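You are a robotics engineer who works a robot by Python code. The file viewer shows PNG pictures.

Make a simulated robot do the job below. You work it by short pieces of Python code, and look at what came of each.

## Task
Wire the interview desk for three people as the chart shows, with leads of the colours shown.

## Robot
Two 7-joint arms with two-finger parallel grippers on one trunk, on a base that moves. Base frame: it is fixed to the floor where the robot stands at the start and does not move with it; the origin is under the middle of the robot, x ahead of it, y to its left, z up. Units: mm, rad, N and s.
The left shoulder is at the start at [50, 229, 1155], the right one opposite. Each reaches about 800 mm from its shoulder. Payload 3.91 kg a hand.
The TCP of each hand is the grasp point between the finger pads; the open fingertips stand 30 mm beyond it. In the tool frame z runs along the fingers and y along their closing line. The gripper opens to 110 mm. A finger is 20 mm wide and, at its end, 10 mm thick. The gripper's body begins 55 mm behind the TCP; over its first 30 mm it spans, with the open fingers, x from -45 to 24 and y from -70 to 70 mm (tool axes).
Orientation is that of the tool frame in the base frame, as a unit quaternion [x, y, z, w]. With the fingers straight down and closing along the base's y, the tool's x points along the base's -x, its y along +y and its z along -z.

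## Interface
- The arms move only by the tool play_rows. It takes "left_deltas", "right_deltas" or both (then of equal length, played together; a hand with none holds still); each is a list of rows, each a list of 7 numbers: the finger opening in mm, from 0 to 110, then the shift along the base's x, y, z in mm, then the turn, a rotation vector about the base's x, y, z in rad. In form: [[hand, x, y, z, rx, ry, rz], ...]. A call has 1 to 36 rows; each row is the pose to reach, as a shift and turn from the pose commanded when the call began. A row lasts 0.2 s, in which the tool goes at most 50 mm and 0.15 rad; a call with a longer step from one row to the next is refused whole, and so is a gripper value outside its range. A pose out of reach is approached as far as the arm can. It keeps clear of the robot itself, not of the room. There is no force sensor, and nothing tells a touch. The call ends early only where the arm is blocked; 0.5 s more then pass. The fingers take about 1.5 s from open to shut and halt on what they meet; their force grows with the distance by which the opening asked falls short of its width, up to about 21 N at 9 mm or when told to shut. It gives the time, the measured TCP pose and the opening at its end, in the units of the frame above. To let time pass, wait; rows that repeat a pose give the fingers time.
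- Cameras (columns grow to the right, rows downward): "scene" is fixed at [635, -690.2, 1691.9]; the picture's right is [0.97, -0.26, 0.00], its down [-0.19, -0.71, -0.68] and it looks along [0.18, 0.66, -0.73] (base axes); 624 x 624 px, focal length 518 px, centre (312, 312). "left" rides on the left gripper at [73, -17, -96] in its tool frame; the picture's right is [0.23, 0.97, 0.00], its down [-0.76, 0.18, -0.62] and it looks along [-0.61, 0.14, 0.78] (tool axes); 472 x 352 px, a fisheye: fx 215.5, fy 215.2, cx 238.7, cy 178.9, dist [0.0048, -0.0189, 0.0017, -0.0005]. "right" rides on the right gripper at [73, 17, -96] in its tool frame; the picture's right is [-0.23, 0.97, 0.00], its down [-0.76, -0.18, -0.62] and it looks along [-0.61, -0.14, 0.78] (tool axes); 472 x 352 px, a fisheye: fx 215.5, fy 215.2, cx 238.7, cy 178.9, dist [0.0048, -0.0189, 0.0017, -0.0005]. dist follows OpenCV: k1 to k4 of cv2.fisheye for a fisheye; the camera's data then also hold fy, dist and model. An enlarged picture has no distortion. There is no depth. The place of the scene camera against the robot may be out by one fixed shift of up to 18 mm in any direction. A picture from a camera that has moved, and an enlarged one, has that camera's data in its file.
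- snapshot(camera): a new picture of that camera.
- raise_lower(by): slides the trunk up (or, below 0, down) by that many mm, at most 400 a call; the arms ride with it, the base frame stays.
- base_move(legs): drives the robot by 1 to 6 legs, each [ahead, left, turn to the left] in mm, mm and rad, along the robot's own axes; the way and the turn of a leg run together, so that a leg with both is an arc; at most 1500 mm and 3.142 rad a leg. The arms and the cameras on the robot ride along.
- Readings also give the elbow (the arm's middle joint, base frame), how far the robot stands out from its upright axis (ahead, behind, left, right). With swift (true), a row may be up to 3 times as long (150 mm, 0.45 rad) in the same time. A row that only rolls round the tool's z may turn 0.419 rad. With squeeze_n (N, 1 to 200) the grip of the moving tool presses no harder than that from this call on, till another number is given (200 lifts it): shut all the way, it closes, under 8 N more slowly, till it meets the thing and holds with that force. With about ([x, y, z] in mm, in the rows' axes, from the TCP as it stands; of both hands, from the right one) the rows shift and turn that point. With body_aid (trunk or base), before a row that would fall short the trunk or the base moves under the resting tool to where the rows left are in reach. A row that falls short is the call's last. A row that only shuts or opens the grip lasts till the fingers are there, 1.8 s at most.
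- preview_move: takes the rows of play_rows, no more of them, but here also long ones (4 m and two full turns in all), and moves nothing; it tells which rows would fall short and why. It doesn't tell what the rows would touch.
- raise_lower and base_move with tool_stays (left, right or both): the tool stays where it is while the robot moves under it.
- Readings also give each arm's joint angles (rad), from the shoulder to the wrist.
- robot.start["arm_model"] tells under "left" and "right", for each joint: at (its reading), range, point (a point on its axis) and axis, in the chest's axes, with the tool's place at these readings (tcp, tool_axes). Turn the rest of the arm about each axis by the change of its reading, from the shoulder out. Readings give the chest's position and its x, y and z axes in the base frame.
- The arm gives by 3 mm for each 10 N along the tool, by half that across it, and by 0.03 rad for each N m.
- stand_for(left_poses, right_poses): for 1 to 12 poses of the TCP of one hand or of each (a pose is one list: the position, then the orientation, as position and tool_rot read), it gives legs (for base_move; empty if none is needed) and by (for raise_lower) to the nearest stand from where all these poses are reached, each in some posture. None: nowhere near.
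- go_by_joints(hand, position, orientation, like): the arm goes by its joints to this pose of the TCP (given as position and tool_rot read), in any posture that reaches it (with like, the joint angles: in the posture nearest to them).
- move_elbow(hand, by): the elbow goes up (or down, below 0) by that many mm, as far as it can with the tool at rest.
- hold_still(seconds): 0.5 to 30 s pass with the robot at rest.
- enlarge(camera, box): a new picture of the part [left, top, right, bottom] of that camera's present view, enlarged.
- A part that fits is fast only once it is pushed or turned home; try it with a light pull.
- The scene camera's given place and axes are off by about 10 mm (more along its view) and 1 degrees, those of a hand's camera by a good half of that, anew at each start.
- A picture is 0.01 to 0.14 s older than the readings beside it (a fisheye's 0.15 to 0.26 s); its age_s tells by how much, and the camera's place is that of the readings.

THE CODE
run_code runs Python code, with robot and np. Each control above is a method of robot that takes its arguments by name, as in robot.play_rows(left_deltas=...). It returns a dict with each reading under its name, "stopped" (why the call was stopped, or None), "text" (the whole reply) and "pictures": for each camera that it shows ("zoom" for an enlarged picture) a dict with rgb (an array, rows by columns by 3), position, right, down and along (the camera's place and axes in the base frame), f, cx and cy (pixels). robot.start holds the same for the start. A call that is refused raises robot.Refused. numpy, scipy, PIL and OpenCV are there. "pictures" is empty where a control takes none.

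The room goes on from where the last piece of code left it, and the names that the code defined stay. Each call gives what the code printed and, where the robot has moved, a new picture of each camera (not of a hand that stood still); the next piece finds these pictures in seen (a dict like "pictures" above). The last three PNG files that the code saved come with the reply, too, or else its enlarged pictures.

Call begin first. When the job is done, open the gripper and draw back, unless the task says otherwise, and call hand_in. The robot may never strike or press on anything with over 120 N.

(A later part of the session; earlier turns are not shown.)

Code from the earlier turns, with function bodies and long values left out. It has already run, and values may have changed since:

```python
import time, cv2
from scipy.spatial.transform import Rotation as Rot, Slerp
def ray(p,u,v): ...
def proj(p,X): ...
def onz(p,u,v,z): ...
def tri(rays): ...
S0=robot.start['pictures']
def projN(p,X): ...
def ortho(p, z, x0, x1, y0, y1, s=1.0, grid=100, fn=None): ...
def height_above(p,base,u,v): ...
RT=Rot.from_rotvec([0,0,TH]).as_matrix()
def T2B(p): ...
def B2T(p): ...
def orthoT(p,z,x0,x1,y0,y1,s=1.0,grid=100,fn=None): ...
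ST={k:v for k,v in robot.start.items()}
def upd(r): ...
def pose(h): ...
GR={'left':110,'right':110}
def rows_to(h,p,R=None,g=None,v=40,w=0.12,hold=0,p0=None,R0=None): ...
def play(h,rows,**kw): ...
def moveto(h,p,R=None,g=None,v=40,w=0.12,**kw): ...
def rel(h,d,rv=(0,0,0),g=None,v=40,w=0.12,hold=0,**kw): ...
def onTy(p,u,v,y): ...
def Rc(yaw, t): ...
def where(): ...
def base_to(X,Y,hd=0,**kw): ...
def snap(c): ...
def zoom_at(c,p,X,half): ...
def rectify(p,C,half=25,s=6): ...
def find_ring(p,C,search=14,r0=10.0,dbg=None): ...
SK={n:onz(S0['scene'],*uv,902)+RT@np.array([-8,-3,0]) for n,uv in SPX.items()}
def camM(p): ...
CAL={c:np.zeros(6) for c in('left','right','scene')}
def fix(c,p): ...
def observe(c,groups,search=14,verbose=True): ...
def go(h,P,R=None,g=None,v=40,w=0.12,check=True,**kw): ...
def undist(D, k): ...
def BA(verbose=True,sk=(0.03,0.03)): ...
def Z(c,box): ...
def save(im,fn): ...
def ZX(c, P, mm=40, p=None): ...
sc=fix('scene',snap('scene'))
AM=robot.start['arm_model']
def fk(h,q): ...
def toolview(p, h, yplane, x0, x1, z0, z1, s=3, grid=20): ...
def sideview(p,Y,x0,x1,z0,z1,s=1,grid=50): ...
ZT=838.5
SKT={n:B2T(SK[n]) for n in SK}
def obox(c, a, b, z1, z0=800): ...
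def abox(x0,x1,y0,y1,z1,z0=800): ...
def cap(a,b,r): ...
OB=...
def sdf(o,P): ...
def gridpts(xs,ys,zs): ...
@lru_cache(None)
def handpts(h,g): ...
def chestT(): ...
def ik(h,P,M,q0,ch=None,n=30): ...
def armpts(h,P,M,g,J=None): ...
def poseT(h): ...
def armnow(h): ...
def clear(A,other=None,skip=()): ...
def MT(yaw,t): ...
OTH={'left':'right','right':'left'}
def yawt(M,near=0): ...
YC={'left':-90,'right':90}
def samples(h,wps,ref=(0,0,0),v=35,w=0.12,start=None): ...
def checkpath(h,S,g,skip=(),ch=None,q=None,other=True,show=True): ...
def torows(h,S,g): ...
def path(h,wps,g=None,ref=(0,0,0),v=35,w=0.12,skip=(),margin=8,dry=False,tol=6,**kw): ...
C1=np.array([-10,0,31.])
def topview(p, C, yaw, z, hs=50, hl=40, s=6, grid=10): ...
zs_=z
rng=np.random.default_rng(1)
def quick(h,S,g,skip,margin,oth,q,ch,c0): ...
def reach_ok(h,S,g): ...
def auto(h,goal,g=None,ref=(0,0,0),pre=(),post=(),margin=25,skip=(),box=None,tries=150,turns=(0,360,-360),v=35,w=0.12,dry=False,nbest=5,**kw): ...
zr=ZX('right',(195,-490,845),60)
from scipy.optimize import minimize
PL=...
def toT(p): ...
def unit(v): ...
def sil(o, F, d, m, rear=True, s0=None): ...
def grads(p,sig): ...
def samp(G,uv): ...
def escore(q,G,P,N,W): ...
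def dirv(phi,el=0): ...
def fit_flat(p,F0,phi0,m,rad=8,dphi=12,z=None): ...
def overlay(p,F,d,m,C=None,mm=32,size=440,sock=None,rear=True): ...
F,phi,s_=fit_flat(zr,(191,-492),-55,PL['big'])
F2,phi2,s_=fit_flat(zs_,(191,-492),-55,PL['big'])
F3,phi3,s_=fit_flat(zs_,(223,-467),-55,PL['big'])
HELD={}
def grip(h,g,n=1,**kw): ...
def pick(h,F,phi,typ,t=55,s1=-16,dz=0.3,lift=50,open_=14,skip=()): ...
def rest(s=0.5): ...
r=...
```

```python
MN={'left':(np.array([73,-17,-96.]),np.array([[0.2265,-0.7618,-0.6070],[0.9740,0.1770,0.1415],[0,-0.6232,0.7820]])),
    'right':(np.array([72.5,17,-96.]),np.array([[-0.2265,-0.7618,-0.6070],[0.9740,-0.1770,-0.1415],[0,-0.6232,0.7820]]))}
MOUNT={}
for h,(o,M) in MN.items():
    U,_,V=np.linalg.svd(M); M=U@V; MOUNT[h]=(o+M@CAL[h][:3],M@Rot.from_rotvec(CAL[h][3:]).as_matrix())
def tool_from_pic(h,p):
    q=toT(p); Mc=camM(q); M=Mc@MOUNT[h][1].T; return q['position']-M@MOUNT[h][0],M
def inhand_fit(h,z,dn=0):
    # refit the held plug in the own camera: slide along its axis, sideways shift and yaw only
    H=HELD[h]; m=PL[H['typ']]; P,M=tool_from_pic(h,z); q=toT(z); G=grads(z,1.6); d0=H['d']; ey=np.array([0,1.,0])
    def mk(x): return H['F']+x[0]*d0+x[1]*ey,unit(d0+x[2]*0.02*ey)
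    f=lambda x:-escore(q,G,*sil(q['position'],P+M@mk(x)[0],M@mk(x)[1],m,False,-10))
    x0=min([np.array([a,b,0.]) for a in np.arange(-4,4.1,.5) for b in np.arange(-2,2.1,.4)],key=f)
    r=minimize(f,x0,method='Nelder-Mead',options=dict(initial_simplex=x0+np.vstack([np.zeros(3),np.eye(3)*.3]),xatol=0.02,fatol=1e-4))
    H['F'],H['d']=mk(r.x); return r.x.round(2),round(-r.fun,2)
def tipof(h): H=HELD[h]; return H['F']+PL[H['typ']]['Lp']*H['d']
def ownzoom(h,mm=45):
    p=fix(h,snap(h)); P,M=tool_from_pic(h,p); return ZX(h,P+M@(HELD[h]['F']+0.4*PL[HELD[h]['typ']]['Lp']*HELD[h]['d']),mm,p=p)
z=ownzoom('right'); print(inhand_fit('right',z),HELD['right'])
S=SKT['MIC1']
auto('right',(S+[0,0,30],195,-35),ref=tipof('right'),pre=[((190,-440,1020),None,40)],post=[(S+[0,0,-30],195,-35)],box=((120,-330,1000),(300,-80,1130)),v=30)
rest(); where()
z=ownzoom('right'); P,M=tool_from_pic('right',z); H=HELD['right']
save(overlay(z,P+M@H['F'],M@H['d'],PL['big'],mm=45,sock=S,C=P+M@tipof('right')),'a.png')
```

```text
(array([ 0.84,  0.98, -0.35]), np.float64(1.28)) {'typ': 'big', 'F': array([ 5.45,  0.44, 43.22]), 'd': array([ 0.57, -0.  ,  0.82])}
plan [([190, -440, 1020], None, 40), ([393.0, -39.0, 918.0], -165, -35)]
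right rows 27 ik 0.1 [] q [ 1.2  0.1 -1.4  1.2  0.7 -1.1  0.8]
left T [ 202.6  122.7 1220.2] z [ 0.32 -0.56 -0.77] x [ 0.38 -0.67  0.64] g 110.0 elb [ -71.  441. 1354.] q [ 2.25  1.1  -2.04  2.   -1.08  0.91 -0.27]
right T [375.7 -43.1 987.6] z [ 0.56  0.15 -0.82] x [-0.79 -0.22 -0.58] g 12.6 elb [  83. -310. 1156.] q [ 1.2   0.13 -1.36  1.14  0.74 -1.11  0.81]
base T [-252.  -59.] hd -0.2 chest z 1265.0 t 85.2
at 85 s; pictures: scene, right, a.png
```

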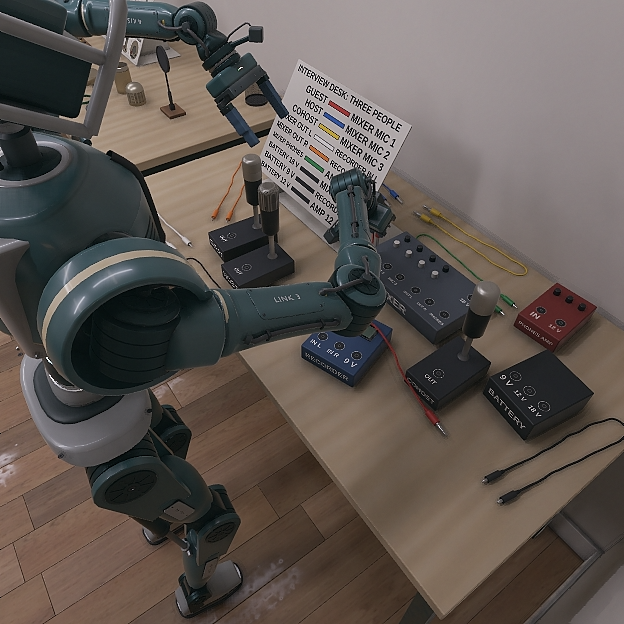

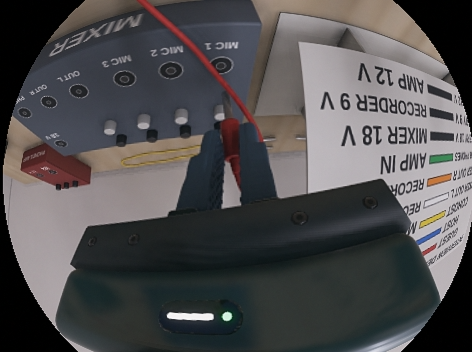

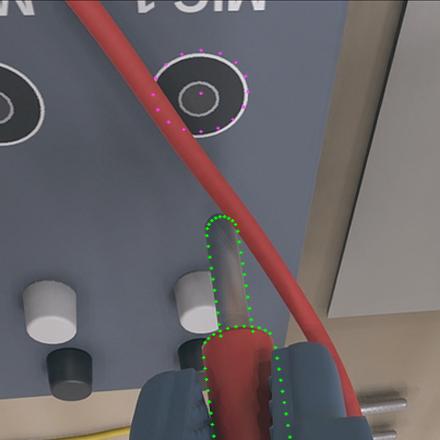

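```python
def los(a,b,A,r=6,skipend=22):
    L=np.linalg.norm(b-a); s=np.arange(15,L-skipend,8)[:,None]; P=a+(b-a)/L*s
    d=min(sdf(o,P).min() for n,o in OB.items())
    for k,v in A.items():
        if k!='finger': d=min(d,(np.linalg.norm(P[:,None]-v[None,:,:3],axis=2)-np.maximum(v[None,:,3],9)).min())
    return d
def obs_search(h,S,A,psi,az=None,n=2500,dmin=240,dmax=480,el=(24,44),zmin=990,show=True,ch=None,q=None,margin=35):
    # h: the observing hand, A: the working arm's points
    o,Mc=MOUNT[h]; ch=chestT() if ch is None else ch; q0=ST[h+'_joint angles'] if q is None else q; P0,M0=poseT(h); y0,t0=yawt(M0,YC[h]); out=[]; rg=np.array(AM[h]['range'])
    side=-1 if h=='left' else 1; T=S+[0,0,8]
    for k in range(n):
        a=psi+side*rng.uniform(55,125) if az is None else rng.uniform(*az); e=rng.uniform(*el); D=rng.uniform(dmin,dmax); C=T+D*dirv(a,e)
        mode=rng.random()
        if mode<0.5: yaw=a+180+rng.uniform(-35,35); t=90-e+rng.uniform(0,30)
        else: yaw=a+rng.uniform(-35,35); t=-(90-e)+rng.uniform(0,32)
        M=MT(yaw,t); P=C-M@o; c=(M@Mc).T@(T-C); c/=np.linalg.norm(c)
        u=239+215*np.arctan2(np.hypot(*c[:2]),c[2])*c[:2]/np.hypot(*c[:2]); u[1]+=179-239
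        if not(185<u[0]<285 and 30<u[1]<165 or 120<u[0]<350 and 30<u[1]<85): continue
        B=armpts(h,P,M,110)
        if min(v[:,2].min() for v in B.values())<zmin: continue
        if los(C,T,A)<7: continue
        if clear(B,A)[0][0]<margin: continue
        qq,err,J=ik(h,P,M,q0,ch,n=40)
        if err>1: continue
        lim=np.abs((qq-rg.mean(1))/(rg[:,1]-rg[:,0])*2).max()
        if lim>0.93 or clear(armpts(h,P,M,110,J),A)[0][0]<margin+10: continue
        off=abs((a-psi+180)%360-180)
        out.append((D/100+abs(off-100)/25+abs(e-32)/15+np.abs(qq-q0).max()*0.6+5*max(0,lim-.8),P,yaw,t,a,e,D))
        if len(out)>=25: break
    out.sort(key=lambda x:x[0])
    if show:
        for x in out[:3]: print('obs',round(x[0],1),x[1].round(0),np.round(x[2:],0))
    return out
def observer(h,name,psi,**kw):
    A=armnow(OTH[h]); out=obs_search(h,SKT[name],A,psi,**kw)
    for x in out[:5]:
        try: auto(h,(x[1],x[2],x[3]),g=110,tries=40,margin=30,v=45,w=0.14); return x
        except Exception as e:
            print('  ',e)
            if 'no plan' not in str(e) and 'preview' not in str(e): raise
    raise Exception('no observer pose')
t0=time.time()
path('right',[(S+[0,0,12],None,None)],ref=tipof('right'),v=10)
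x=observer('left','MIC1',195); print(time.time()-t0)
rest()
zo=ZX('left',S+[0,0,20],45); z=ownzoom('right'); P,M=tool_from_pic('right',z)
save(np.hstack([overlay(p_,P+M@H['F'],M@H['d'],PL['big'],mm=40,sock=S,C=P+M@tipof('right')+[0,0,8]) for p_ in(z,zo)]),'a.png')
```

```text
right rows 2 ik 0.2 [] q [ 1.2  0.1 -1.4  1.1  0.7 -1.1  0.8]
obs 7.1 [ 328.  176. 1114.] [111. -30. 111.  39. 418.]
obs 7.1 [ 256.  187. 1143.] [ 95. -45. 116.  35. 454.]
obs 7.2 [ 242.  190. 1161.] [ 79. -42. 113.  38. 466.]
plan [([328.0, 176.0, 1114.0], 111, -30)]
left rows 24 ik 0.0 [(39, 'finger', 'guestmic', 17)] q [ 2.   0.8 -2.2  1.3 -0.7  1.   2.2]
17.9965181350708
at 92 s; pictures: scene, right, left, a.png
```

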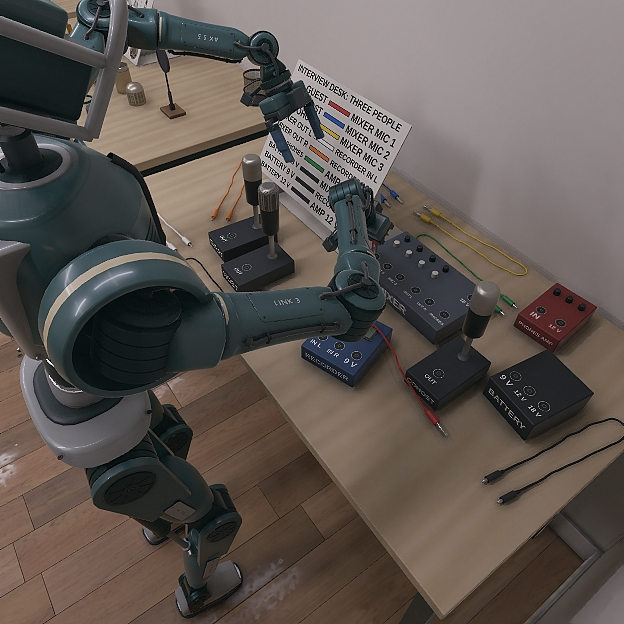

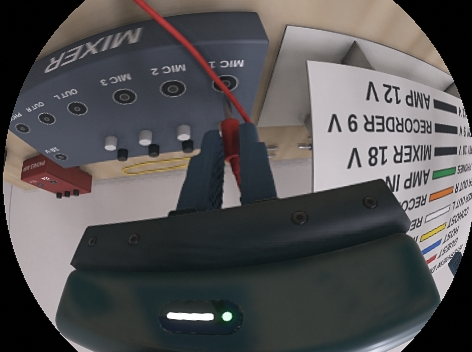

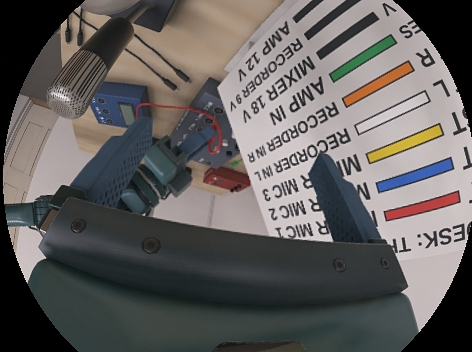

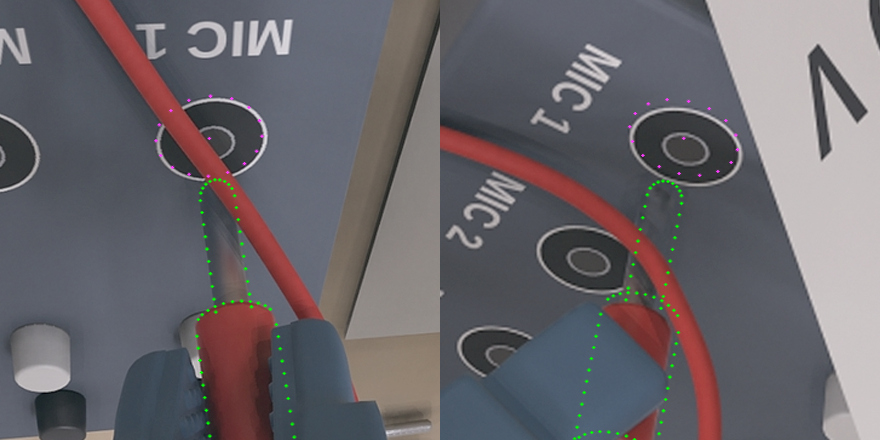

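```python
def ringfix(p,name,search=5,size=True):
    f=find_ring(p,SK[name],search)
    if f is None or f['n']<30 or f['res']>0.16 or abs(f['r']-10.13)>0.35: print('  ring?',p['cam'],f and (f['n'],round(f['res'],2),round(f['r'],2))); return p,None
    q=dict(p); w=p['position']-f['X']; k=10.13/f['r']
    k=1+(k-1)*(0.6 if (size and f['n']>55) else 0)
    q['position']=SK[name]+w*k
    return q,f
def measure(h,name,oc=None,fit2=True,mm=32,fn='a.png',refit=True):
    H=HELD[h]; m=PL[H['typ']]; S=SKT[name]; z=ownzoom(h,42)
    a=inhand_fit(h,z) if refit else None
    z,f=ringfix(z,name); P,M=tool_from_pic(h,z); F=P+M@H['F']; d=M@H['d']; tip=F+m['Lp']*d
    print('own: refit',a,'ring',f and (f['n'],round(f['r'],2)),'tip-hole',(tip-S).round(2),'axis',d.round(3))
    ims=[]; C=(tip+S)/2+[0,0,6]
    if oc:
        zo=ZX(oc,C,36); zo,f2=ringfix(zo,name,size=False); q=toT(zo)
        if fit2:
            px=q['f']/np.linalg.norm(S-q['position']); G=grads(zo,max(1.0,0.22*px)); ry=unit(tip-toT(z)['position']); ey=M[:,1]
            def mk(x):
                dd=Rot.from_rotvec(ey*np.radians(x[1])).apply(d); return tip+x[0]*ry+x[2]*ey-m['Lp']*dd,dd
            ff=lambda x:-escore(q,G,*sil(q['position'],*mk(x),m,False,-9))+0.002*x[0]**2+0.0015*x[1]**2+0.05*x[2]**2
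            x0=min([np.array([a,b,0.]) for a in np.arange(-5,5.1,.4) for b in np.arange(-6,6.1,1)],key=ff)
            r=minimize(ff,x0,method='Nelder-Mead',options=dict(initial_simplex=x0+np.vstack([np.zeros(3),np.eye(3)*.3]),xatol=0.02,fatol=1e-4))
            F,d=mk(r.x*[1,1,0]); tip=F+m['Lp']*d
            print('side: range,pitch,y',r.x.round(2),'score',round(-r.fun,2),'ring',f2 and (f2['n'],round(f2['r'],2)),'tip-hole',(tip-S).round(2),'axis',d.round(3))
        ims.append(overlay(zo,F,d,m,C=C,mm=mm,sock=S,rear=False))
    ims.insert(0,overlay(z,F,d,m,C=C,mm=mm,sock=S,rear=False)); im=np.hstack(ims)
    if fn: save(im,fn)
    return dict(tip=tip,d=d,F=F,P=P,M=M,im=im,z=z,zo=zo if oc else None,ok=f is not None)
def nudge(h,dT,rvT=(0,0,0),v=6,**kw):
    kw2={}
    if np.any(rvT): kw2['about']=[float(x) for x in pose(h)[1].apply(tipof(h))]
    r=rel(h,RT@np.array(dT,float),RT@np.array(rvT,float),v=v,w=0.04,**kw2,**kw); rest(); return r
me=measure('right','MIC1','left',fn='a.png')
e=me['tip']-S; d=[-e[0],-e[1],4-e[2]]; print('move',np.round(d,2))
nudge('right',d)
me=measure('right','MIC1','left',fn='b.png')
```

```text
own: refit (array([ 0.06, -0.13, -0.75]), np.float64(1.18)) ring (75, np.float64(10.24)) tip-hole [-1.38 -1.24 10.71] axis [ 0.01 -0.02 -1.  ]
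side: range,pitch,y [-2.18  0.03  0.02] score 0.7 ring (90, np.float64(10.25)) tip-hole [-3.05 -1.44 12.1 ] axis [ 0.01 -0.02 -1.  ]
move [ 3.05  1.44 -8.1 ]
own: refit (array([-0.21,  0.01, -0.3 ]), np.float64(1.1)) ring (71, np.float64(10.24)) tip-hole [ 2.   -0.09  2.53] axis [ 0.01 -0.02 -1.  ]
side: range,pitch,y [-2.12 -0.08  0.47] score 0.72 ring (81, np.float64(10.24)) tip-hole [ 0.37 -0.29  3.88] axis [ 0.01 -0.02 -1.  ]
at 93 s; pictures: scene, right, a.png, b.png
```

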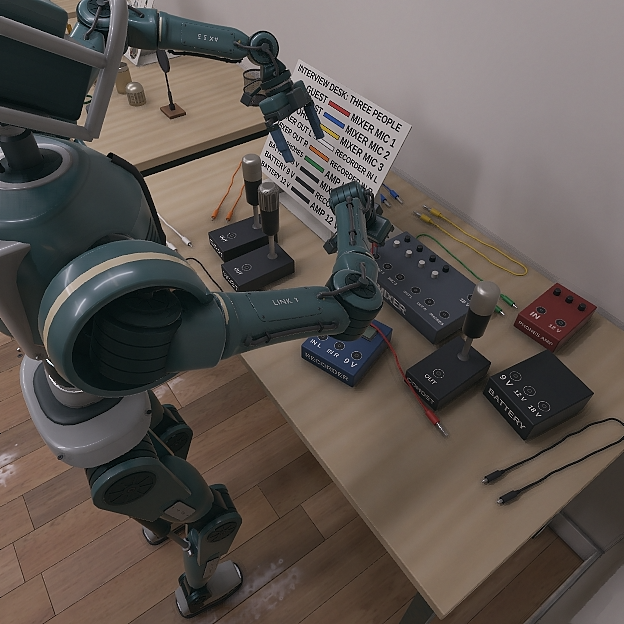

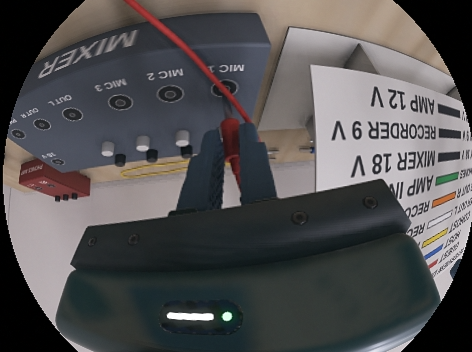

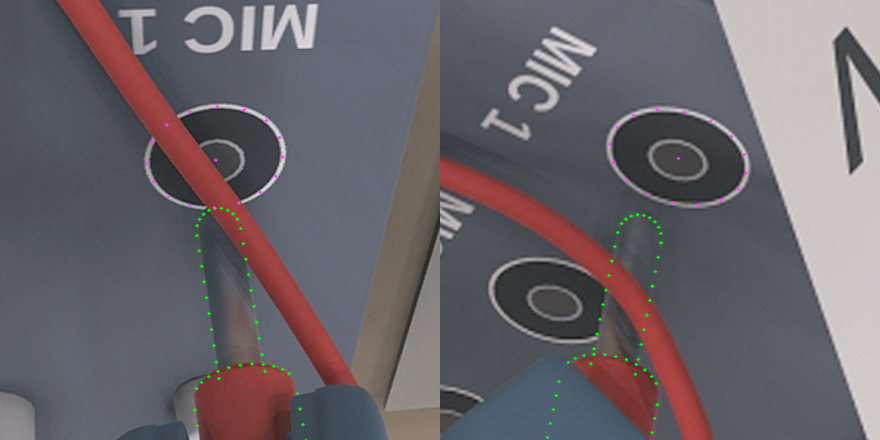

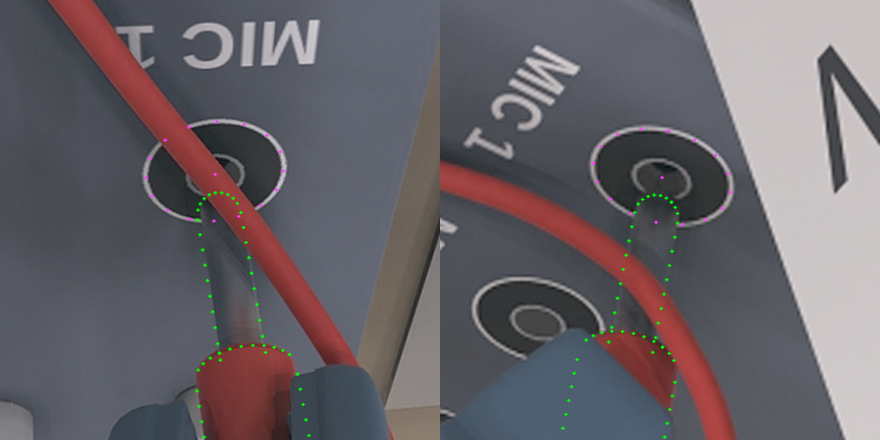

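```python
def ringfix(p,name,search=5,size=True):
    f=find_ring(p,SK[name],search,r0=10.2)
    if f is None or f['n']<30 or f['res']>0.16 or abs(f['r']-10.22)>0.35: print('  ring?',p['cam'],f and (f['n'],round(f['res'],2),round(f['r'],2))); return p,None
    q=dict(p); w=p['position']-f['X']; k=10.22/f['r']
    k=1+(k-1)*(0.6 if (size and f['n']>55) else 0)
    q['position']=SK[name]+w*k
    return q,f
rv=np.cross(me['d'],[0,0,-1])*0.7; e=me['tip']-S
nudge('right',(-e[0],-e[1],-1),rv)
me=measure('right','MIC1','left',fn='a.png')
e=me['tip']-S
nudge('right',(-e[0],-e[1],0)); nudge('right',(0,0,-14),v=3)
me=measure('right','MIC1','left',fn='b.png',fit2=False,refit=False)
```

```text
own: refit (array([0.08, 0.02, 0.07]), np.float64(1.06)) ring (72, np.float64(10.29)) tip-hole [ 1.75 -0.18  1.94] axis [ 0. -0. -1.]
side: range,pitch,y [-1.32  0.19  0.03] score 0.73 ring (81, np.float64(10.25)) tip-hole [ 0.74 -0.32  2.79] axis [ 0.   -0.01 -1.  ]
own: refit None ring (65, np.float64(10.15)) tip-hole [  1.44  -0.19 -10.84] axis [ 0.01 -0.01 -1.  ]
at 97 s; pictures: scene, right, a.png, b.png
```

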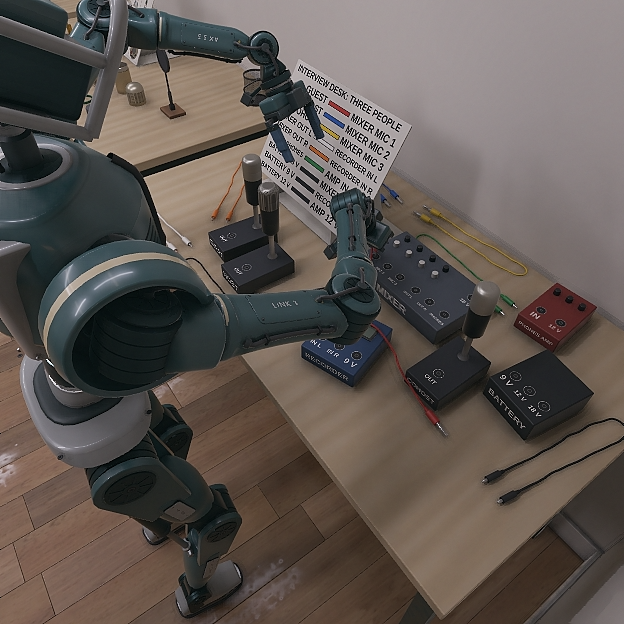

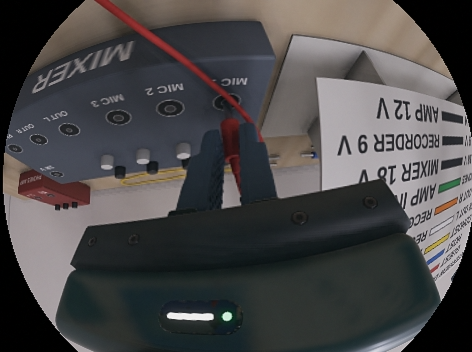

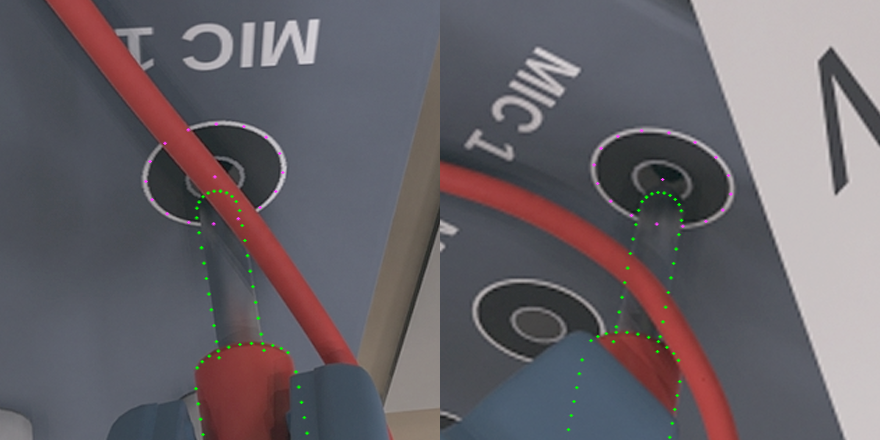

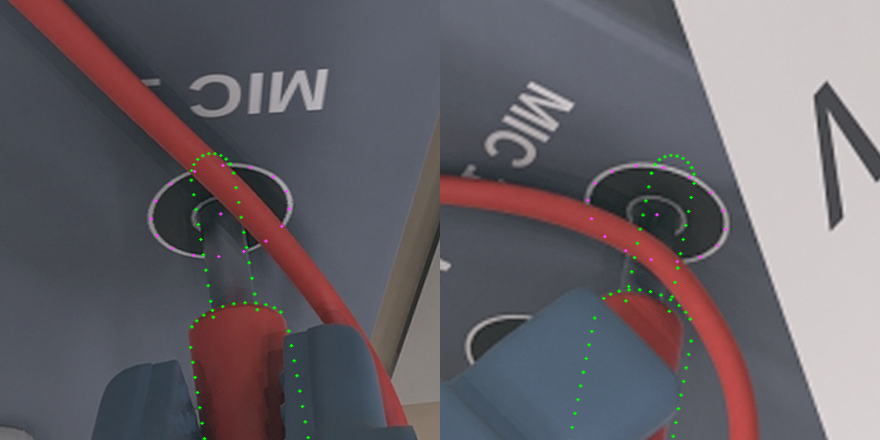

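```python
nudge('right',(0,0,-12),v=3)
me=measure('right','MIC1','left',fn='a.png',fit2=False,refit=False)
print('face above top',me['F'][2]-S[2],poseT('right')[0])
nudge('right',(0,0,-(me['F'][2]-S[2])-3),v=2)
me=measure('right','MIC1','left',fn='b.png',fit2=False,refit=False)
print('face above top',me['F'][2]-S[2],poseT('right')[0])
```

```text
own: refit None ring (65, np.float64(10.27)) tip-hole [  0.99  -0.19 -18.8 ] axis [ 0.02 -0.01 -1.  ]
face above top 10.891280556998254 [373.47 -45.49 938.5 ]
own: refit None ring (44, np.float64(10.22)) tip-hole [  1.36  -0.04 -30.06] axis [ 0.02 -0.01 -1.  ]
face above top -0.3605501062291978 [375.12 -45.34 927.2 ]
at 101 s; pictures: scene, right, a.png, b.png
```

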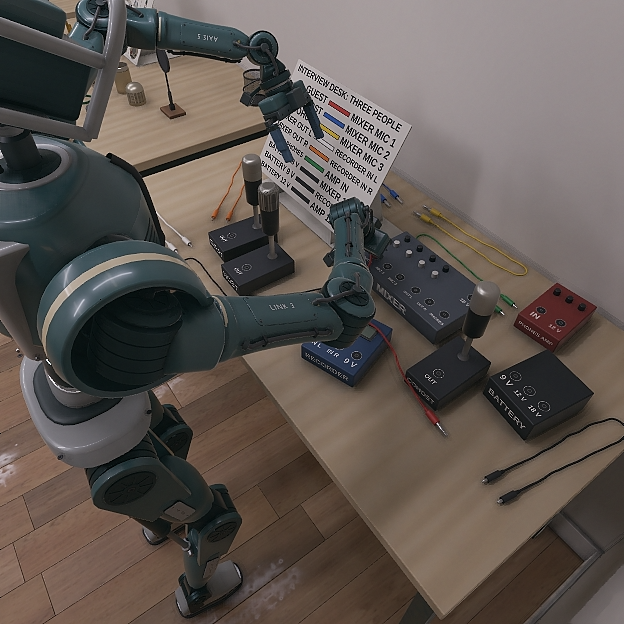

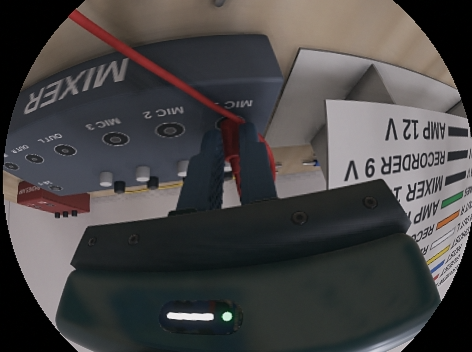

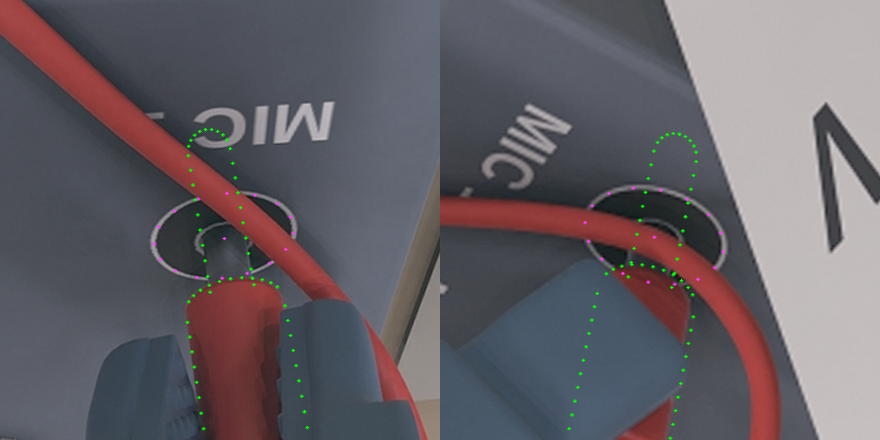

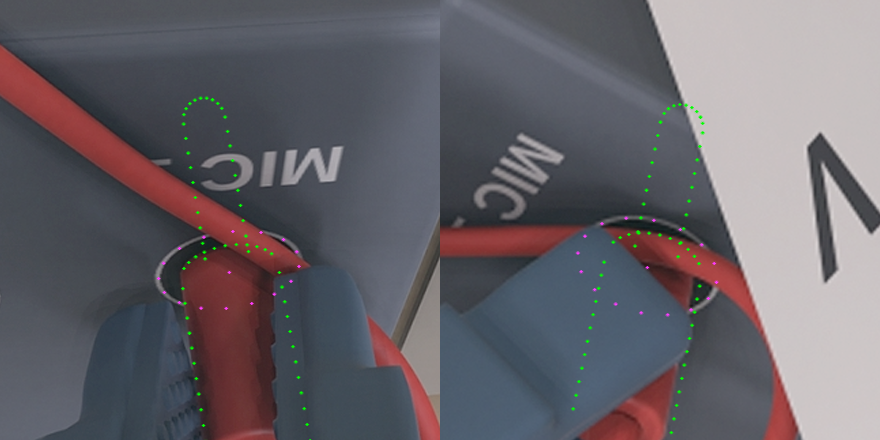

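```python
nudge('right',(0,0,-2),v=2)
me=measure('right','MIC1',None,fn=None,refit=True); print('face above top',me['F'][2]-S[2],poseT('right')[0])
for i in range(3):
    nudge('right',(0,0,2.5),v=2); me=measure('right','MIC1',None,fn=None,refit=True); print('face above top',me['F'][2]-S[2],poseT('right')[0])
grip('right',28,2)
P,M=poseT('right'); rel('right',RT@(-M[:,2]*25),v=10); rest()
def seat(name,typ,cams,mm=28,fn='a.png'):
    S=SKT[name]; ims=[]
    for c in cams:
        z=ZX(c,S+[0,0,12],mm+8); z,f=ringfix(z,name,size=False)
        m=dict(PL[typ]); m['Lp']=m['r']=0.01
        ims.append(overlay(z,S+[0,0,0.01],np.array([0,0,-1.]),m,C=S+[0,0,12],mm=mm,sock=None))
    im=np.hstack(ims)
    if fn: save(im,fn)
    return im
seat('MIC1','big',['right','left']);
```

```text
own: refit (array([ 1.83, -2.03, -2.54]), np.float64(0.84)) ring (44, np.float64(10.23)) tip-hole [  2.25  -3.41 -31.81] axis [ 0.03 -0.06 -1.  ]
face above top -2.166231865891632 [375.12 -45.34 927.1 ]
own: refit (array([-0.08, -0.01, -0.08]), np.float64(0.85)) ring (44, np.float64(10.24)) tip-hole [  2.22  -3.48 -31.76] axis [ 0.03 -0.06 -1.  ]
face above top -2.117883282813068 [375.25 -45.28 927.1 ]
own: refit (array([ 0.11, -0.  , -0.43]), np.float64(0.85)) ring (44, np.float64(10.53)) tip-hole [ -1.4   -4.27 -29.6 ] axis [ 0.03 -0.07 -1.  ]
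face above top 0.020488010800022494 [375.29 -45.19 927.2 ]
own: refit (array([-0.08,  0.02,  0.47]), np.float64(0.84)) ring (44, np.float64(10.54)) tip-hole [ -1.61  -4.   -29.49] axis [ 0.03 -0.06 -1.  ]
face above top 0.15130869023460036 [375.35 -45.32 927.2 ]
at 107 s; pictures: scene, right, a.png
```

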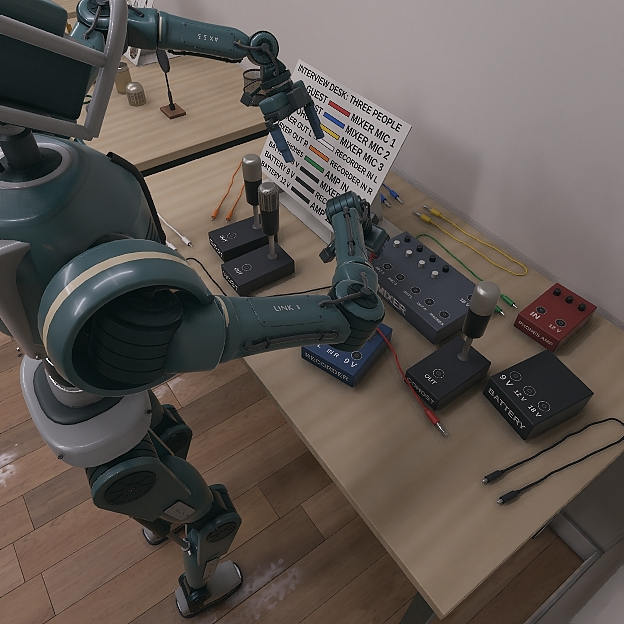

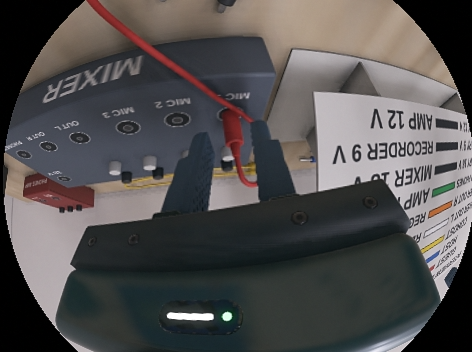

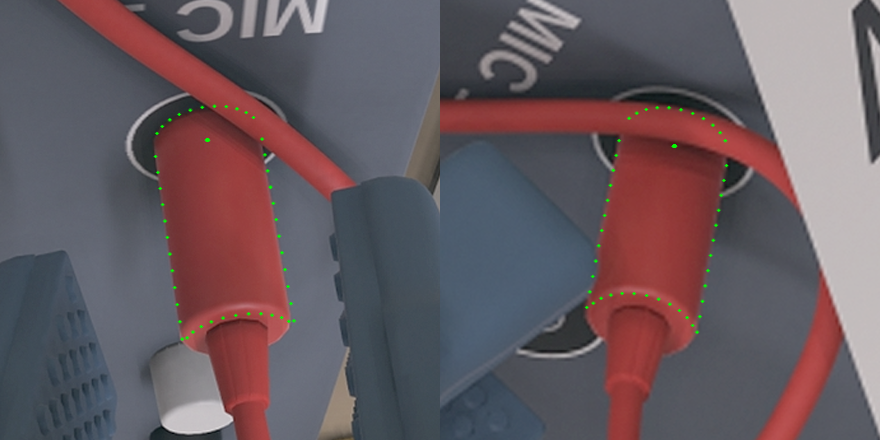

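```python
P,M=poseT('right'); path('right',[(P-M[:,2]*50+[0,0,15],None,None)],v=20)
def scene_map(z=845,x0=-30,x1=720,y0=-680,y1=650,s=0.8,fn='map.png',c='scene'):
    p=fix(c,snap(c)); orthoT(p,z,x0,x1,y0,y1,s,grid=100,fn=fn); return p
zs=ZX('scene',(190,-420,845),70)
F,phi,s_=fit_flat(zs,B2T(onz(sc,438,424,845.5)),-110,PL['big'],rad=14,dphi=30); print(F,phi,s_)
save(overlay(zs,F,dirv(phi),PL['big'],mm=60),'a.png')
def pickcheck(h,F,phi,ts=(55,50,45,40,35),s1=-16):
    for t in ts:
        M=MT(phi,t); Q=F+s1*dirv(phi); P=np.array([Q[0],Q[1],ZT+0.3])-M@C1
        print(t,[(round(d),k,n) for d,k,n in clear(armpts(h,P,M,28),None,(('finger','table'),))[:3]])
pickcheck('right',F,phi)
```

```text
right rows 4 ik 0.0 [(38, 'finger', 'chart', 0)] q [ 1.2  0.2 -1.4  1.4  0.7 -1.2  0.9]
[ 220.9  -429.16  845.5 ] -96.65611914998397 1.12
55 [(-17, 'finger', 'cobase'), (-9, 'body', 'cobase'), (17, 'wrist', 'cobase')]
50 [(-15, 'finger', 'cobase'), (-10, 'body', 'cobase'), (24, 'wrist', 'cobase')]
45 [(-13, 'finger', 'cobase'), (-5, 'body', 'cobase'), (32, 'wrist', 'cobase')]
40 [(-10, 'finger', 'cobase'), (2, 'body', 'cobase'), (35, 'body', 'comic')]
35 [(-8, 'finger', 'cobase'), (9, 'body', 'cobase'), (36, 'body', 'comic')]
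at 109 s; pictures: scene, right, a.png
```

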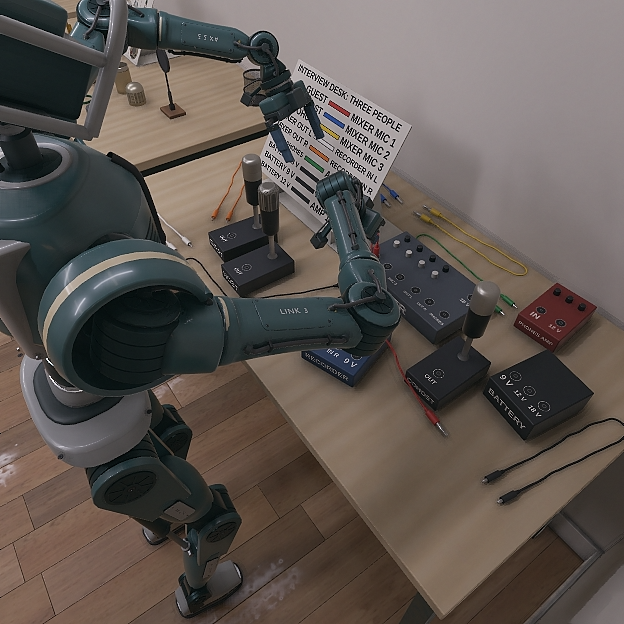

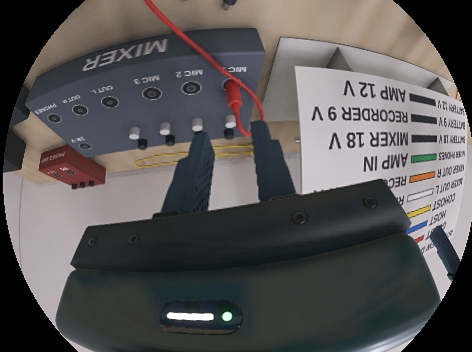

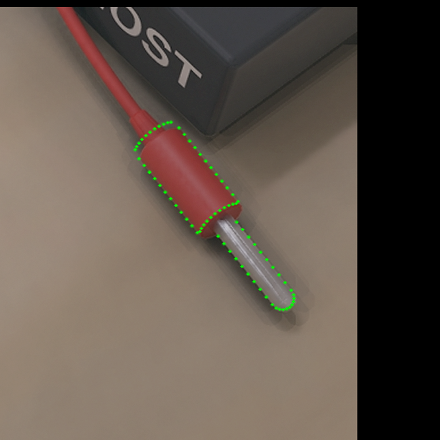

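```python
TIP=np.array([0,0,31.])
def nearyaw(h,yaw): y0,_=yawt(poseT(h)[1],YC[h]); return yaw+360*np.round((y0-yaw)/360)
FT=(('finger','table'),)
Q=F-6*dirv(phi)
auto('right',((Q[0],Q[1],ZT+55),phi,0),g=28,ref=TIP,pre=[(poseT('right')[0]+[-20,-10,40],None,None)],post=[((Q[0],Q[1],ZT+1),phi,0)],box=((80,-430,1000),(280,-100,1130)))
rest(); z=ZX('right',F,45); F,phi,s_=fit_flat(z,F,phi,PL['big'],rad=4,dphi=5); print(F,phi,s_)
Q=F-6*dirv(phi); yw=nearyaw('right',phi)
path('right',[((Q[0],Q[1],ZT+20),yw,0),((Q[0],Q[1],ZT+1.5),yw,0)],ref=TIP,v=10,skip=FT,margin=3)
grip('right',0,2); print(ST['right_grip_width'])
path('right',[((Q[0]-25,Q[1],ZT+30),yw,0),((120,-370,ZT+100),yw,0),((38,-205,ZT+90),nearyaw('right',-90),0),((35,-215,ZT+2),nearyaw('right',-90),0)],ref=TIP,v=25,skip=FT,margin=3)
where()
```

```text
plan [([314.0, -68.0, 1043.0], None, None), ([222.0, -423.0, 894.0], 263, 0)]
right rows 16 ik 0.0 [(17, 'finger', 'cobase', 15), (21, 'body', 'comic', 12)] q [ 1.1  1.  -1.4  1.5  1.4 -1.3 -1. ]
  now [(15, 'finger', 'cobase'), (52, 'body', 'comic')]
[ 220.46 -428.7   845.5 ] -96.73460526925521 1.14
right rows 6 ik 0.2 [(9, 'finger', 'cobase', 0)] q [ 1.   1.  -1.4  1.4  1.3 -1.2 -1. ]
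  now [(15, 'finger', 'cobase'), (42, 'body', 'cobase')]
12.8
right rows 19 ik 0.0 [(21, 'finger', 'cobase', 0), (39, 'body', 'rec', 18)] q [ 0.9  0.8 -1.6  2.2  0.9 -1.4 -0.2]
left T [ 328.   176.1 1113.4] z [ 0.18 -0.46 -0.87] x [-0.31  0.81 -0.5 ] g 110.0 elb [  23.  372. 1343.] q [ 1.96  0.77 -2.17  1.33 -0.79  0.99  2.21]
right T [  36.  -216.6  871.1] z [ 0.    0.01 -1.  ] x [ 0.   -1.   -0.01] g 12.7 elb [ -29. -505. 1126.] q [ 0.92  0.83 -1.63  2.17  0.9  -1.39 -0.17]
base T [-252.  -59.] hd -0.2 chest z 1262.6 t 120.2
at 120 s; pictures: scene, right, 365_zoom.png
```

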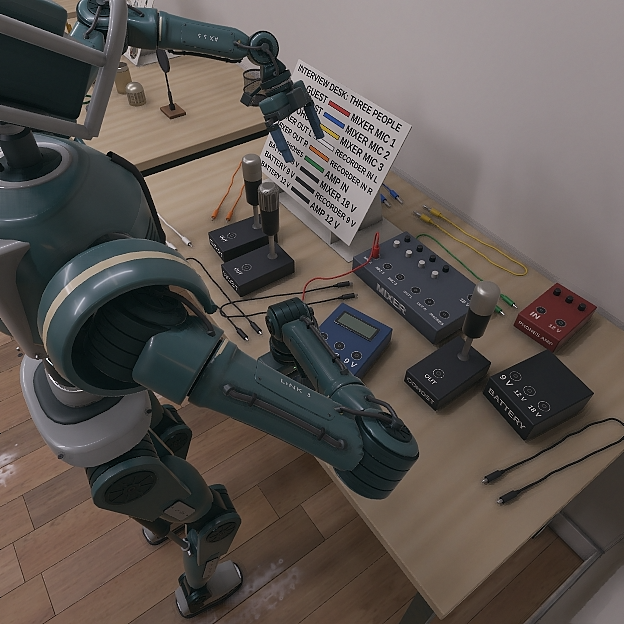

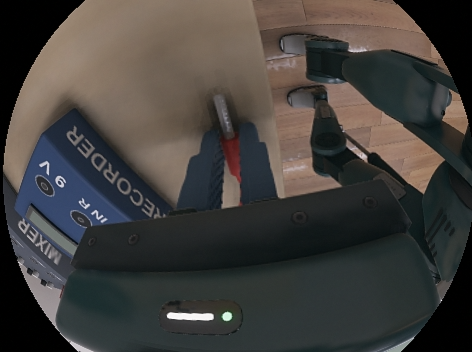

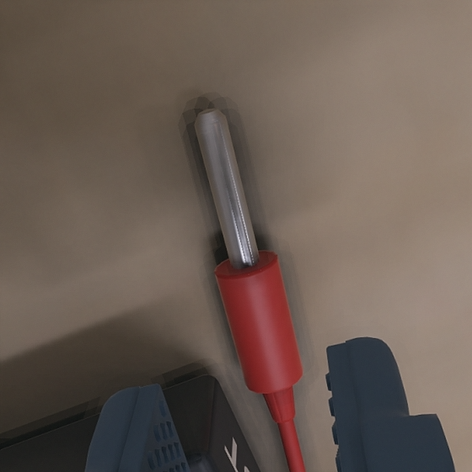

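```python
def pairs(A,oth,skip):
    return {(k,n):d-(10 if k in('fore','upper') else 0) for d,k,n in clear(A,oth,skip)}
def quick(h,S,g,skip,need,oth,q,ch):
    mc=1e9; rg=np.array(AM[h]['range']); lim=0
    for i,(P,M) in enumerate(S):
        q1,e,J=ik(h,P,M,q,ch,n=12)
        if e>2 or np.abs(q1-q).max()>0.9: return None
        q=q1; lim=max(lim,np.abs((q-rg.mean(1))/(rg[:,1]-rg[:,0])*2).max())
        if need is not None:
            pr=pairs(armpts(h,P,M,g,J),oth,skip)
            if any(d<need[k] for k,d in pr.items()): return None
            mc=min(mc,min(pr.values()))
    return mc,lim,q
def auto(h,goal,g=None,ref=(0,0,0),pre=(),post=(),margin=30,skip=(),box=None,tries=150,turns=(0,360,-360),v=35,w=0.12,dry=False,nbest=4,**kw):
    if g is None: g=GR[h]
    gg=max(g,ST[h+'_grip_width']); ref=np.array(ref,float); P,M=poseT(h); y0,t0=yawt(M,YC[h]); Q0=P+M@ref
    for wp in pre:
        Q0=np.array(wp[0],float); y0=y0 if wp[1] is None else wp[1]; t0=t0 if wp[2] is None else wp[2]
    Q1=np.array(goal[0],float); y1=goal[1]+360*np.round((y0-goal[1])/360); t1=goal[2]
    oth=armnow(OTH[h]); ch=chestT(); q=ST[h+'_joint angles']
    cp,cM=ch; J0=cp+fk(h,q)[2]@cM.T; p0=pairs(armpts(h,P,M,gg,J0),oth,skip); p1=pairs(armpts(h,Q1-MT(y1,t1)@ref,MT(y1,t1),gg),oth,skip)
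    if min(p1.values())<8: raise Exception('goal clearance %s %s'%(min(p1,key=p1.get),min(p1.values())))
    need={k:min(margin,max(p0[k]-5,min(p0[k]-1,6)),max(p1.get(k,1e3)-5,6)) for k in p0}
    cands=[]; ys=[y1+d for d in turns if abs(y1+d-y0)<330]; T0=time.time()
    def attempt(cands):
        for c in sorted(cands,key=lambda c:c[0]):
            ok,t=reach_ok(h,samples(h,c[2],ref,v,w),g)
            if ok:
                print('plan',[(np.round(p_[0]).astype(int).tolist(),None if p_[1] is None else round(p_[1]),None if p_[2] is None else round(p_[2])) for p_ in c[1]])
                if not dry: path(h,c[1],g,ref,v,w,skip,margin=min(0,min(p0.values())-5),**kw)
                return c[1]
    for k in range(tries):
        yy=ys[k%len(ys)]; dy=yy-goal[1]; vias=[]
        if k>=len(ys):
            nv=1 if k%3 else 2; sc_=min(1,0.35+k/50)
            for s in ([rng.uniform(.3,.8)] if nv==1 else [0.3,0.75]):
                Q=Q0+(Q1-Q0)*s+rng.normal(0,1,3)*np.array([90,90,50])*sc_+np.array([0,0,60*sc_])
                if box is not None: Q=np.clip(Q,box[0],box[1])
                vias.append((Q,y0+(yy-y0)*np.clip(s+rng.normal(0,0.25*sc_),0,1),t0+(t1-t0)*s+rng.normal(0,22*sc_)))
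        wps=list(pre)+vias+[(Q1,yy,t1,*goal[3:])]
        S=samples(h,wps,ref,45,0.2); r_=quick(h,S,gg,skip,need,oth,q,ch)
        if r_ is None: continue
        full=wps+[(p_[0],None if p_[1] is None else p_[1]+dy,*p_[2:]) for p_ in post]
        if post:
            S=samples(h,full,ref,50,0.2)
            if quick(h,S,gg,(),None,oth,q,ch) is None: continue
        cands.append((len(S)+60*max(0,r_[1]-0.85)-0.1*min(r_[0],60),wps,full))
        if len(cands)>=nbest or (k==0 and r_[1]<0.92):
            a=attempt(cands); cands=[]
            if a: return a
    a=attempt(cands)
    if a: return a
    raise Exception('no plan (%.0f s)'%(time.time()-T0))
def release(h,g,back=45,up=0):
    grip(h,g,2); P,M=poseT(h); rel(h,RT@(-M[:,2]*back+[0,0,up]),v=15)
def prepick(h,F,phi,typ,t=55,hgt=45,cam=True,rad=6,dphi=10,**kw):
    Q=F-14*dirv(phi)
    auto(h,((Q[0],Q[1],ZT+hgt),phi,t),g=2*PL[typ]['R']+22,ref=C1,post=[((Q[0],Q[1],ZT),phi,t)],**kw)
    rest(); z=ZX(h,F,45); F,phi,s_=fit_flat(z,F,phi,PL[typ],rad=rad,dphi=dphi); print('plug',F.round(1),round(phi,1),s_)
    save(overlay(z,F,dirv(phi),PL[typ],mm=45),'a.png'); pickcheck(h,F,phi,(t,))
    return F,phi
release('right',28,90)
auto('right',((20,-480,1050),-20,10),g=110)
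zs=ZX('scene',(35,-220,845),70); F,phi,s_=fit_flat(zs,(35,-221),-90,PL['big'],rad=12,dphi=25); print(F,phi,s_)
F,phi=prepick('left',F,phi,'big')
```

```text
plan [([56, -374, 1073], -37, -2), ([20, -480, 1050], -20, 10)]
right rows 12 ik 0.0 [] q [ 1.3  1.9 -1.4  2.4  1.4 -1.3 -2.3]
[  25.68 -222.75  845.5 ] -114.08503231931633 0.53
Traceback (most recent call last):
  File "code37", line 66, in <module>
    F,phi=prepick('left',F,phi,'big')
          ~~~~~~~^^^^^^^^^^^^^^^^^^^^
  File "code37", line 59, in prepick
    auto(h,((Q[0],Q[1],ZT+hgt),phi,t),g=2*PL[typ]['R']+22,ref=C1,post=[((Q[0],Q[1],ZT),phi,t)],**kw)
    ~~~~^^^^^^^^^^^^^^^^^^^^^^^^^^^^^^^^^^^^^^^^^^^^^^^^^^^^^^^^^^^^^^^^^^^^^^^^^^^^^^^^^^^^^^^^^^^^
  File "code37", line 54, in auto
    raise Exception('no plan (%.0f s)'%(time.time()-T0))
Exception: no plan (21 s)
at 125 s; pictures: scene, right, 378_zoom.png
```

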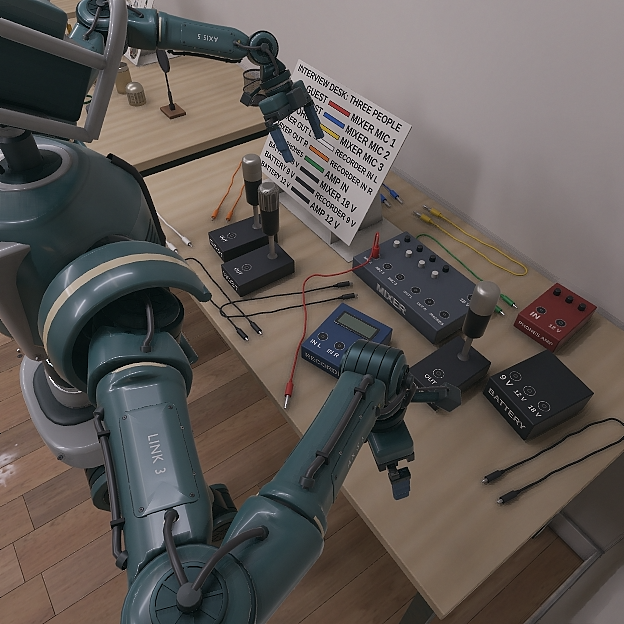

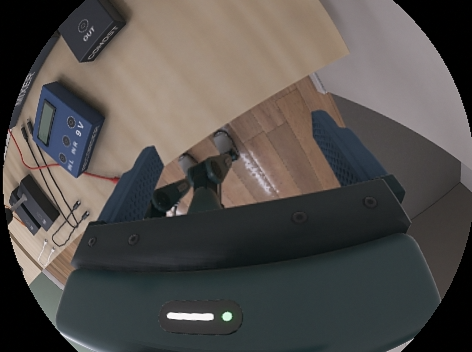

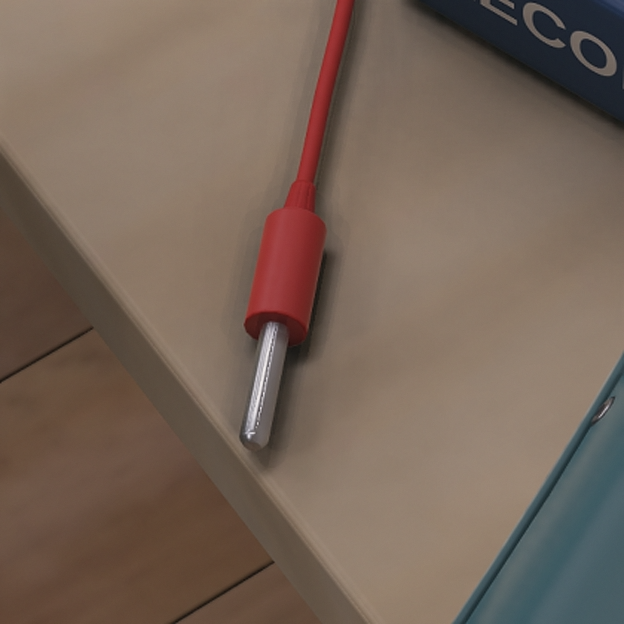

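```python
def vpick(h,F,phi,typ,s=-15,hgt=50,rad=6,dphi=10,open_=14,t=0,**kw):
    m=PL[typ]; Q=F+s*dirv(phi)
    auto(h,((Q[0],Q[1],ZT+hgt),phi,t),g=2*m['R']+open_,ref=TIP,post=[((Q[0],Q[1],ZT+1),phi,t)],**kw)
    rest(); z=ZX(h,F,45); F,phi,s_=fit_flat(z,F,phi,m,rad=rad,dphi=dphi); print('plug',F.round(1),round(phi,1),s_)
    save(overlay(z,F,dirv(phi),m,mm=45),'a.png')
    if s_<0.7: raise Exception('poor fit')
    Q=F+s*dirv(phi); yw=nearyaw(h,phi)
    path(h,[((Q[0],Q[1],ZT+20),yw,t),((Q[0],Q[1],ZT+1.5+10*abs(np.sin(np.radians(t)))),yw,t)],ref=TIP,v=10,skip=FT,margin=3)
    grip(h,0,2); print('width',ST[h+'_grip_width']); P,M=poseT(h)
    HELD[h]=dict(typ=typ,F=M.T@(F-P),d=M.T@dirv(phi)); HELD[h]['F'][1]=0
def regrip(h,t=55,s1=-16,lift=50,skip=()):
    # plug rests on the desk between the fingers: loosen, lean the hand back, close again
    H=HELD[h]; m=PL[H['typ']]; P,M=poseT(h); F=P+M@H['F']; yw,t0=yawt(M,YC[h]); F[2]=ZT+m['R']; g=2*m['R']+3.5
    grip(h,g,2); Q=F+s1*dirv(yw)
    path(h,[((Q[0],Q[1],ZT+1.2),yw,t)],ref=C1,v=20,w=0.1,skip=FT+tuple(skip),margin=3); rest()
    z=ZX(h,F,45); F,phi,s_=fit_flat(z,F,yw,m,rad=7,dphi=15); print('plug',F.round(1),round(phi,1),s_)
    if s_<0.6: save(overlay(z,F,dirv(phi),m),'b.png'); raise Exception('poor fit')
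    P,M=poseT(h); c=P+M@C1; Q=c+dirv(yw)*((F+s1*dirv(phi)-c)@dirv(yw))
    path(h,[((Q[0],Q[1],ZT+0.3),yw,t)],ref=C1,v=5,skip=FT+tuple(skip),margin=3)
    return closeon(h,F,yw,H['typ'],lift)
def closeon(h,F,phi,typ,lift=50):
    m=PL[typ]; grip(h,0,2); w0=ST[h+'_grip_width']; rest()
    z=ZX(h,F,45); P,M=tool_from_pic(h,z)
    F2,ph2,s_=fit_flat(z,F,phi,m,rad=4,dphi=3); print('fit',F2.round(1),round(ph2,1),s_)
    HELD[h]=dict(typ=typ,F=M.T@(F2-P),d=M.T@dirv(ph2))
    rel(h,(0,0,lift),v=15); rest(); z=ownzoom(h); a=inhand_fit(h,z); P,M=tool_from_pic(h,z); H=HELD[h]
    print('width',w0,ST[h+'_grip_width'],'refit',a,'F',H['F'].round(1),'d',H['d'].round(3))
    save(overlay(z,P+M@H['F'],M@H['d'],m),'b.png')
def pick(h,F,phi,typ,t=55,s1=-16,dz=0.3,lift=50,open_=14,skip=()):
    m=PL[typ]; yaw=nearyaw(h,phi); Q=F+s1*dirv(phi); g=2*m['R']+open_; sk=FT+tuple(skip)
    path(h,[((Q[0],Q[1],ZT+22),yaw,t)],g=g,ref=C1,v=20,skip=sk,margin=3)
    path(h,[((Q[0],Q[1],ZT+dz),yaw,t)],g=g,ref=C1,v=6,skip=sk,margin=3)
    closeon(h,F,phi,typ,lift)
F0=B2T(onz(zs,276,328,845.5)); T0=B2T(onz(zs,254,440,845.5)); ph0=np.degrees(np.arctan2(*(T0-F0)[1::-1])); print(F0,ph0)
F,phi,s_=fit_flat(zs,F0,ph0,PL['big'],rad=4,dphi=8); print(F,phi,s_)
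vpick('left',F,phi,'big',box=((0,-250,1000),(330,250,1250)))
where()
```

```text
[  26.21 -219.88  845.5 ] -132.9575656996015
[  25.74 -220.21  845.5 ] -133.14684802439393 1.32
Traceback (most recent call last):
  File "code38", line 37, in <module>
    vpick('left',F,phi,'big',box=((0,-250,1000),(330,250,1250)))
    ~~~~~^^^^^^^^^^^^^^^^^^^^^^^^^^^^^^^^^^^^^^^^^^^^^^^^^^^^^^^
  File "code38", line 4, in vpick
    auto(h,((Q[0],Q[1],ZT+hgt),phi,t),g=2*m['R']+open_,ref=TIP,post=[((Q[0],Q[1],ZT+1),phi,t)],**kw)
    ~~~~^^^^^^^^^^^^^^^^^^^^^^^^^^^^^^^^^^^^^^^^^^^^^^^^^^^^^^^^^^^^^^^^^^^^^^^^^^^^^^^^^^^^^^^^^^^^
  File "code37", line 54, in auto
    raise Exception('no plan (%.0f s)'%(time.time()-T0))
Exception: no plan (16 s)
at 125 s; pictures: scene
```

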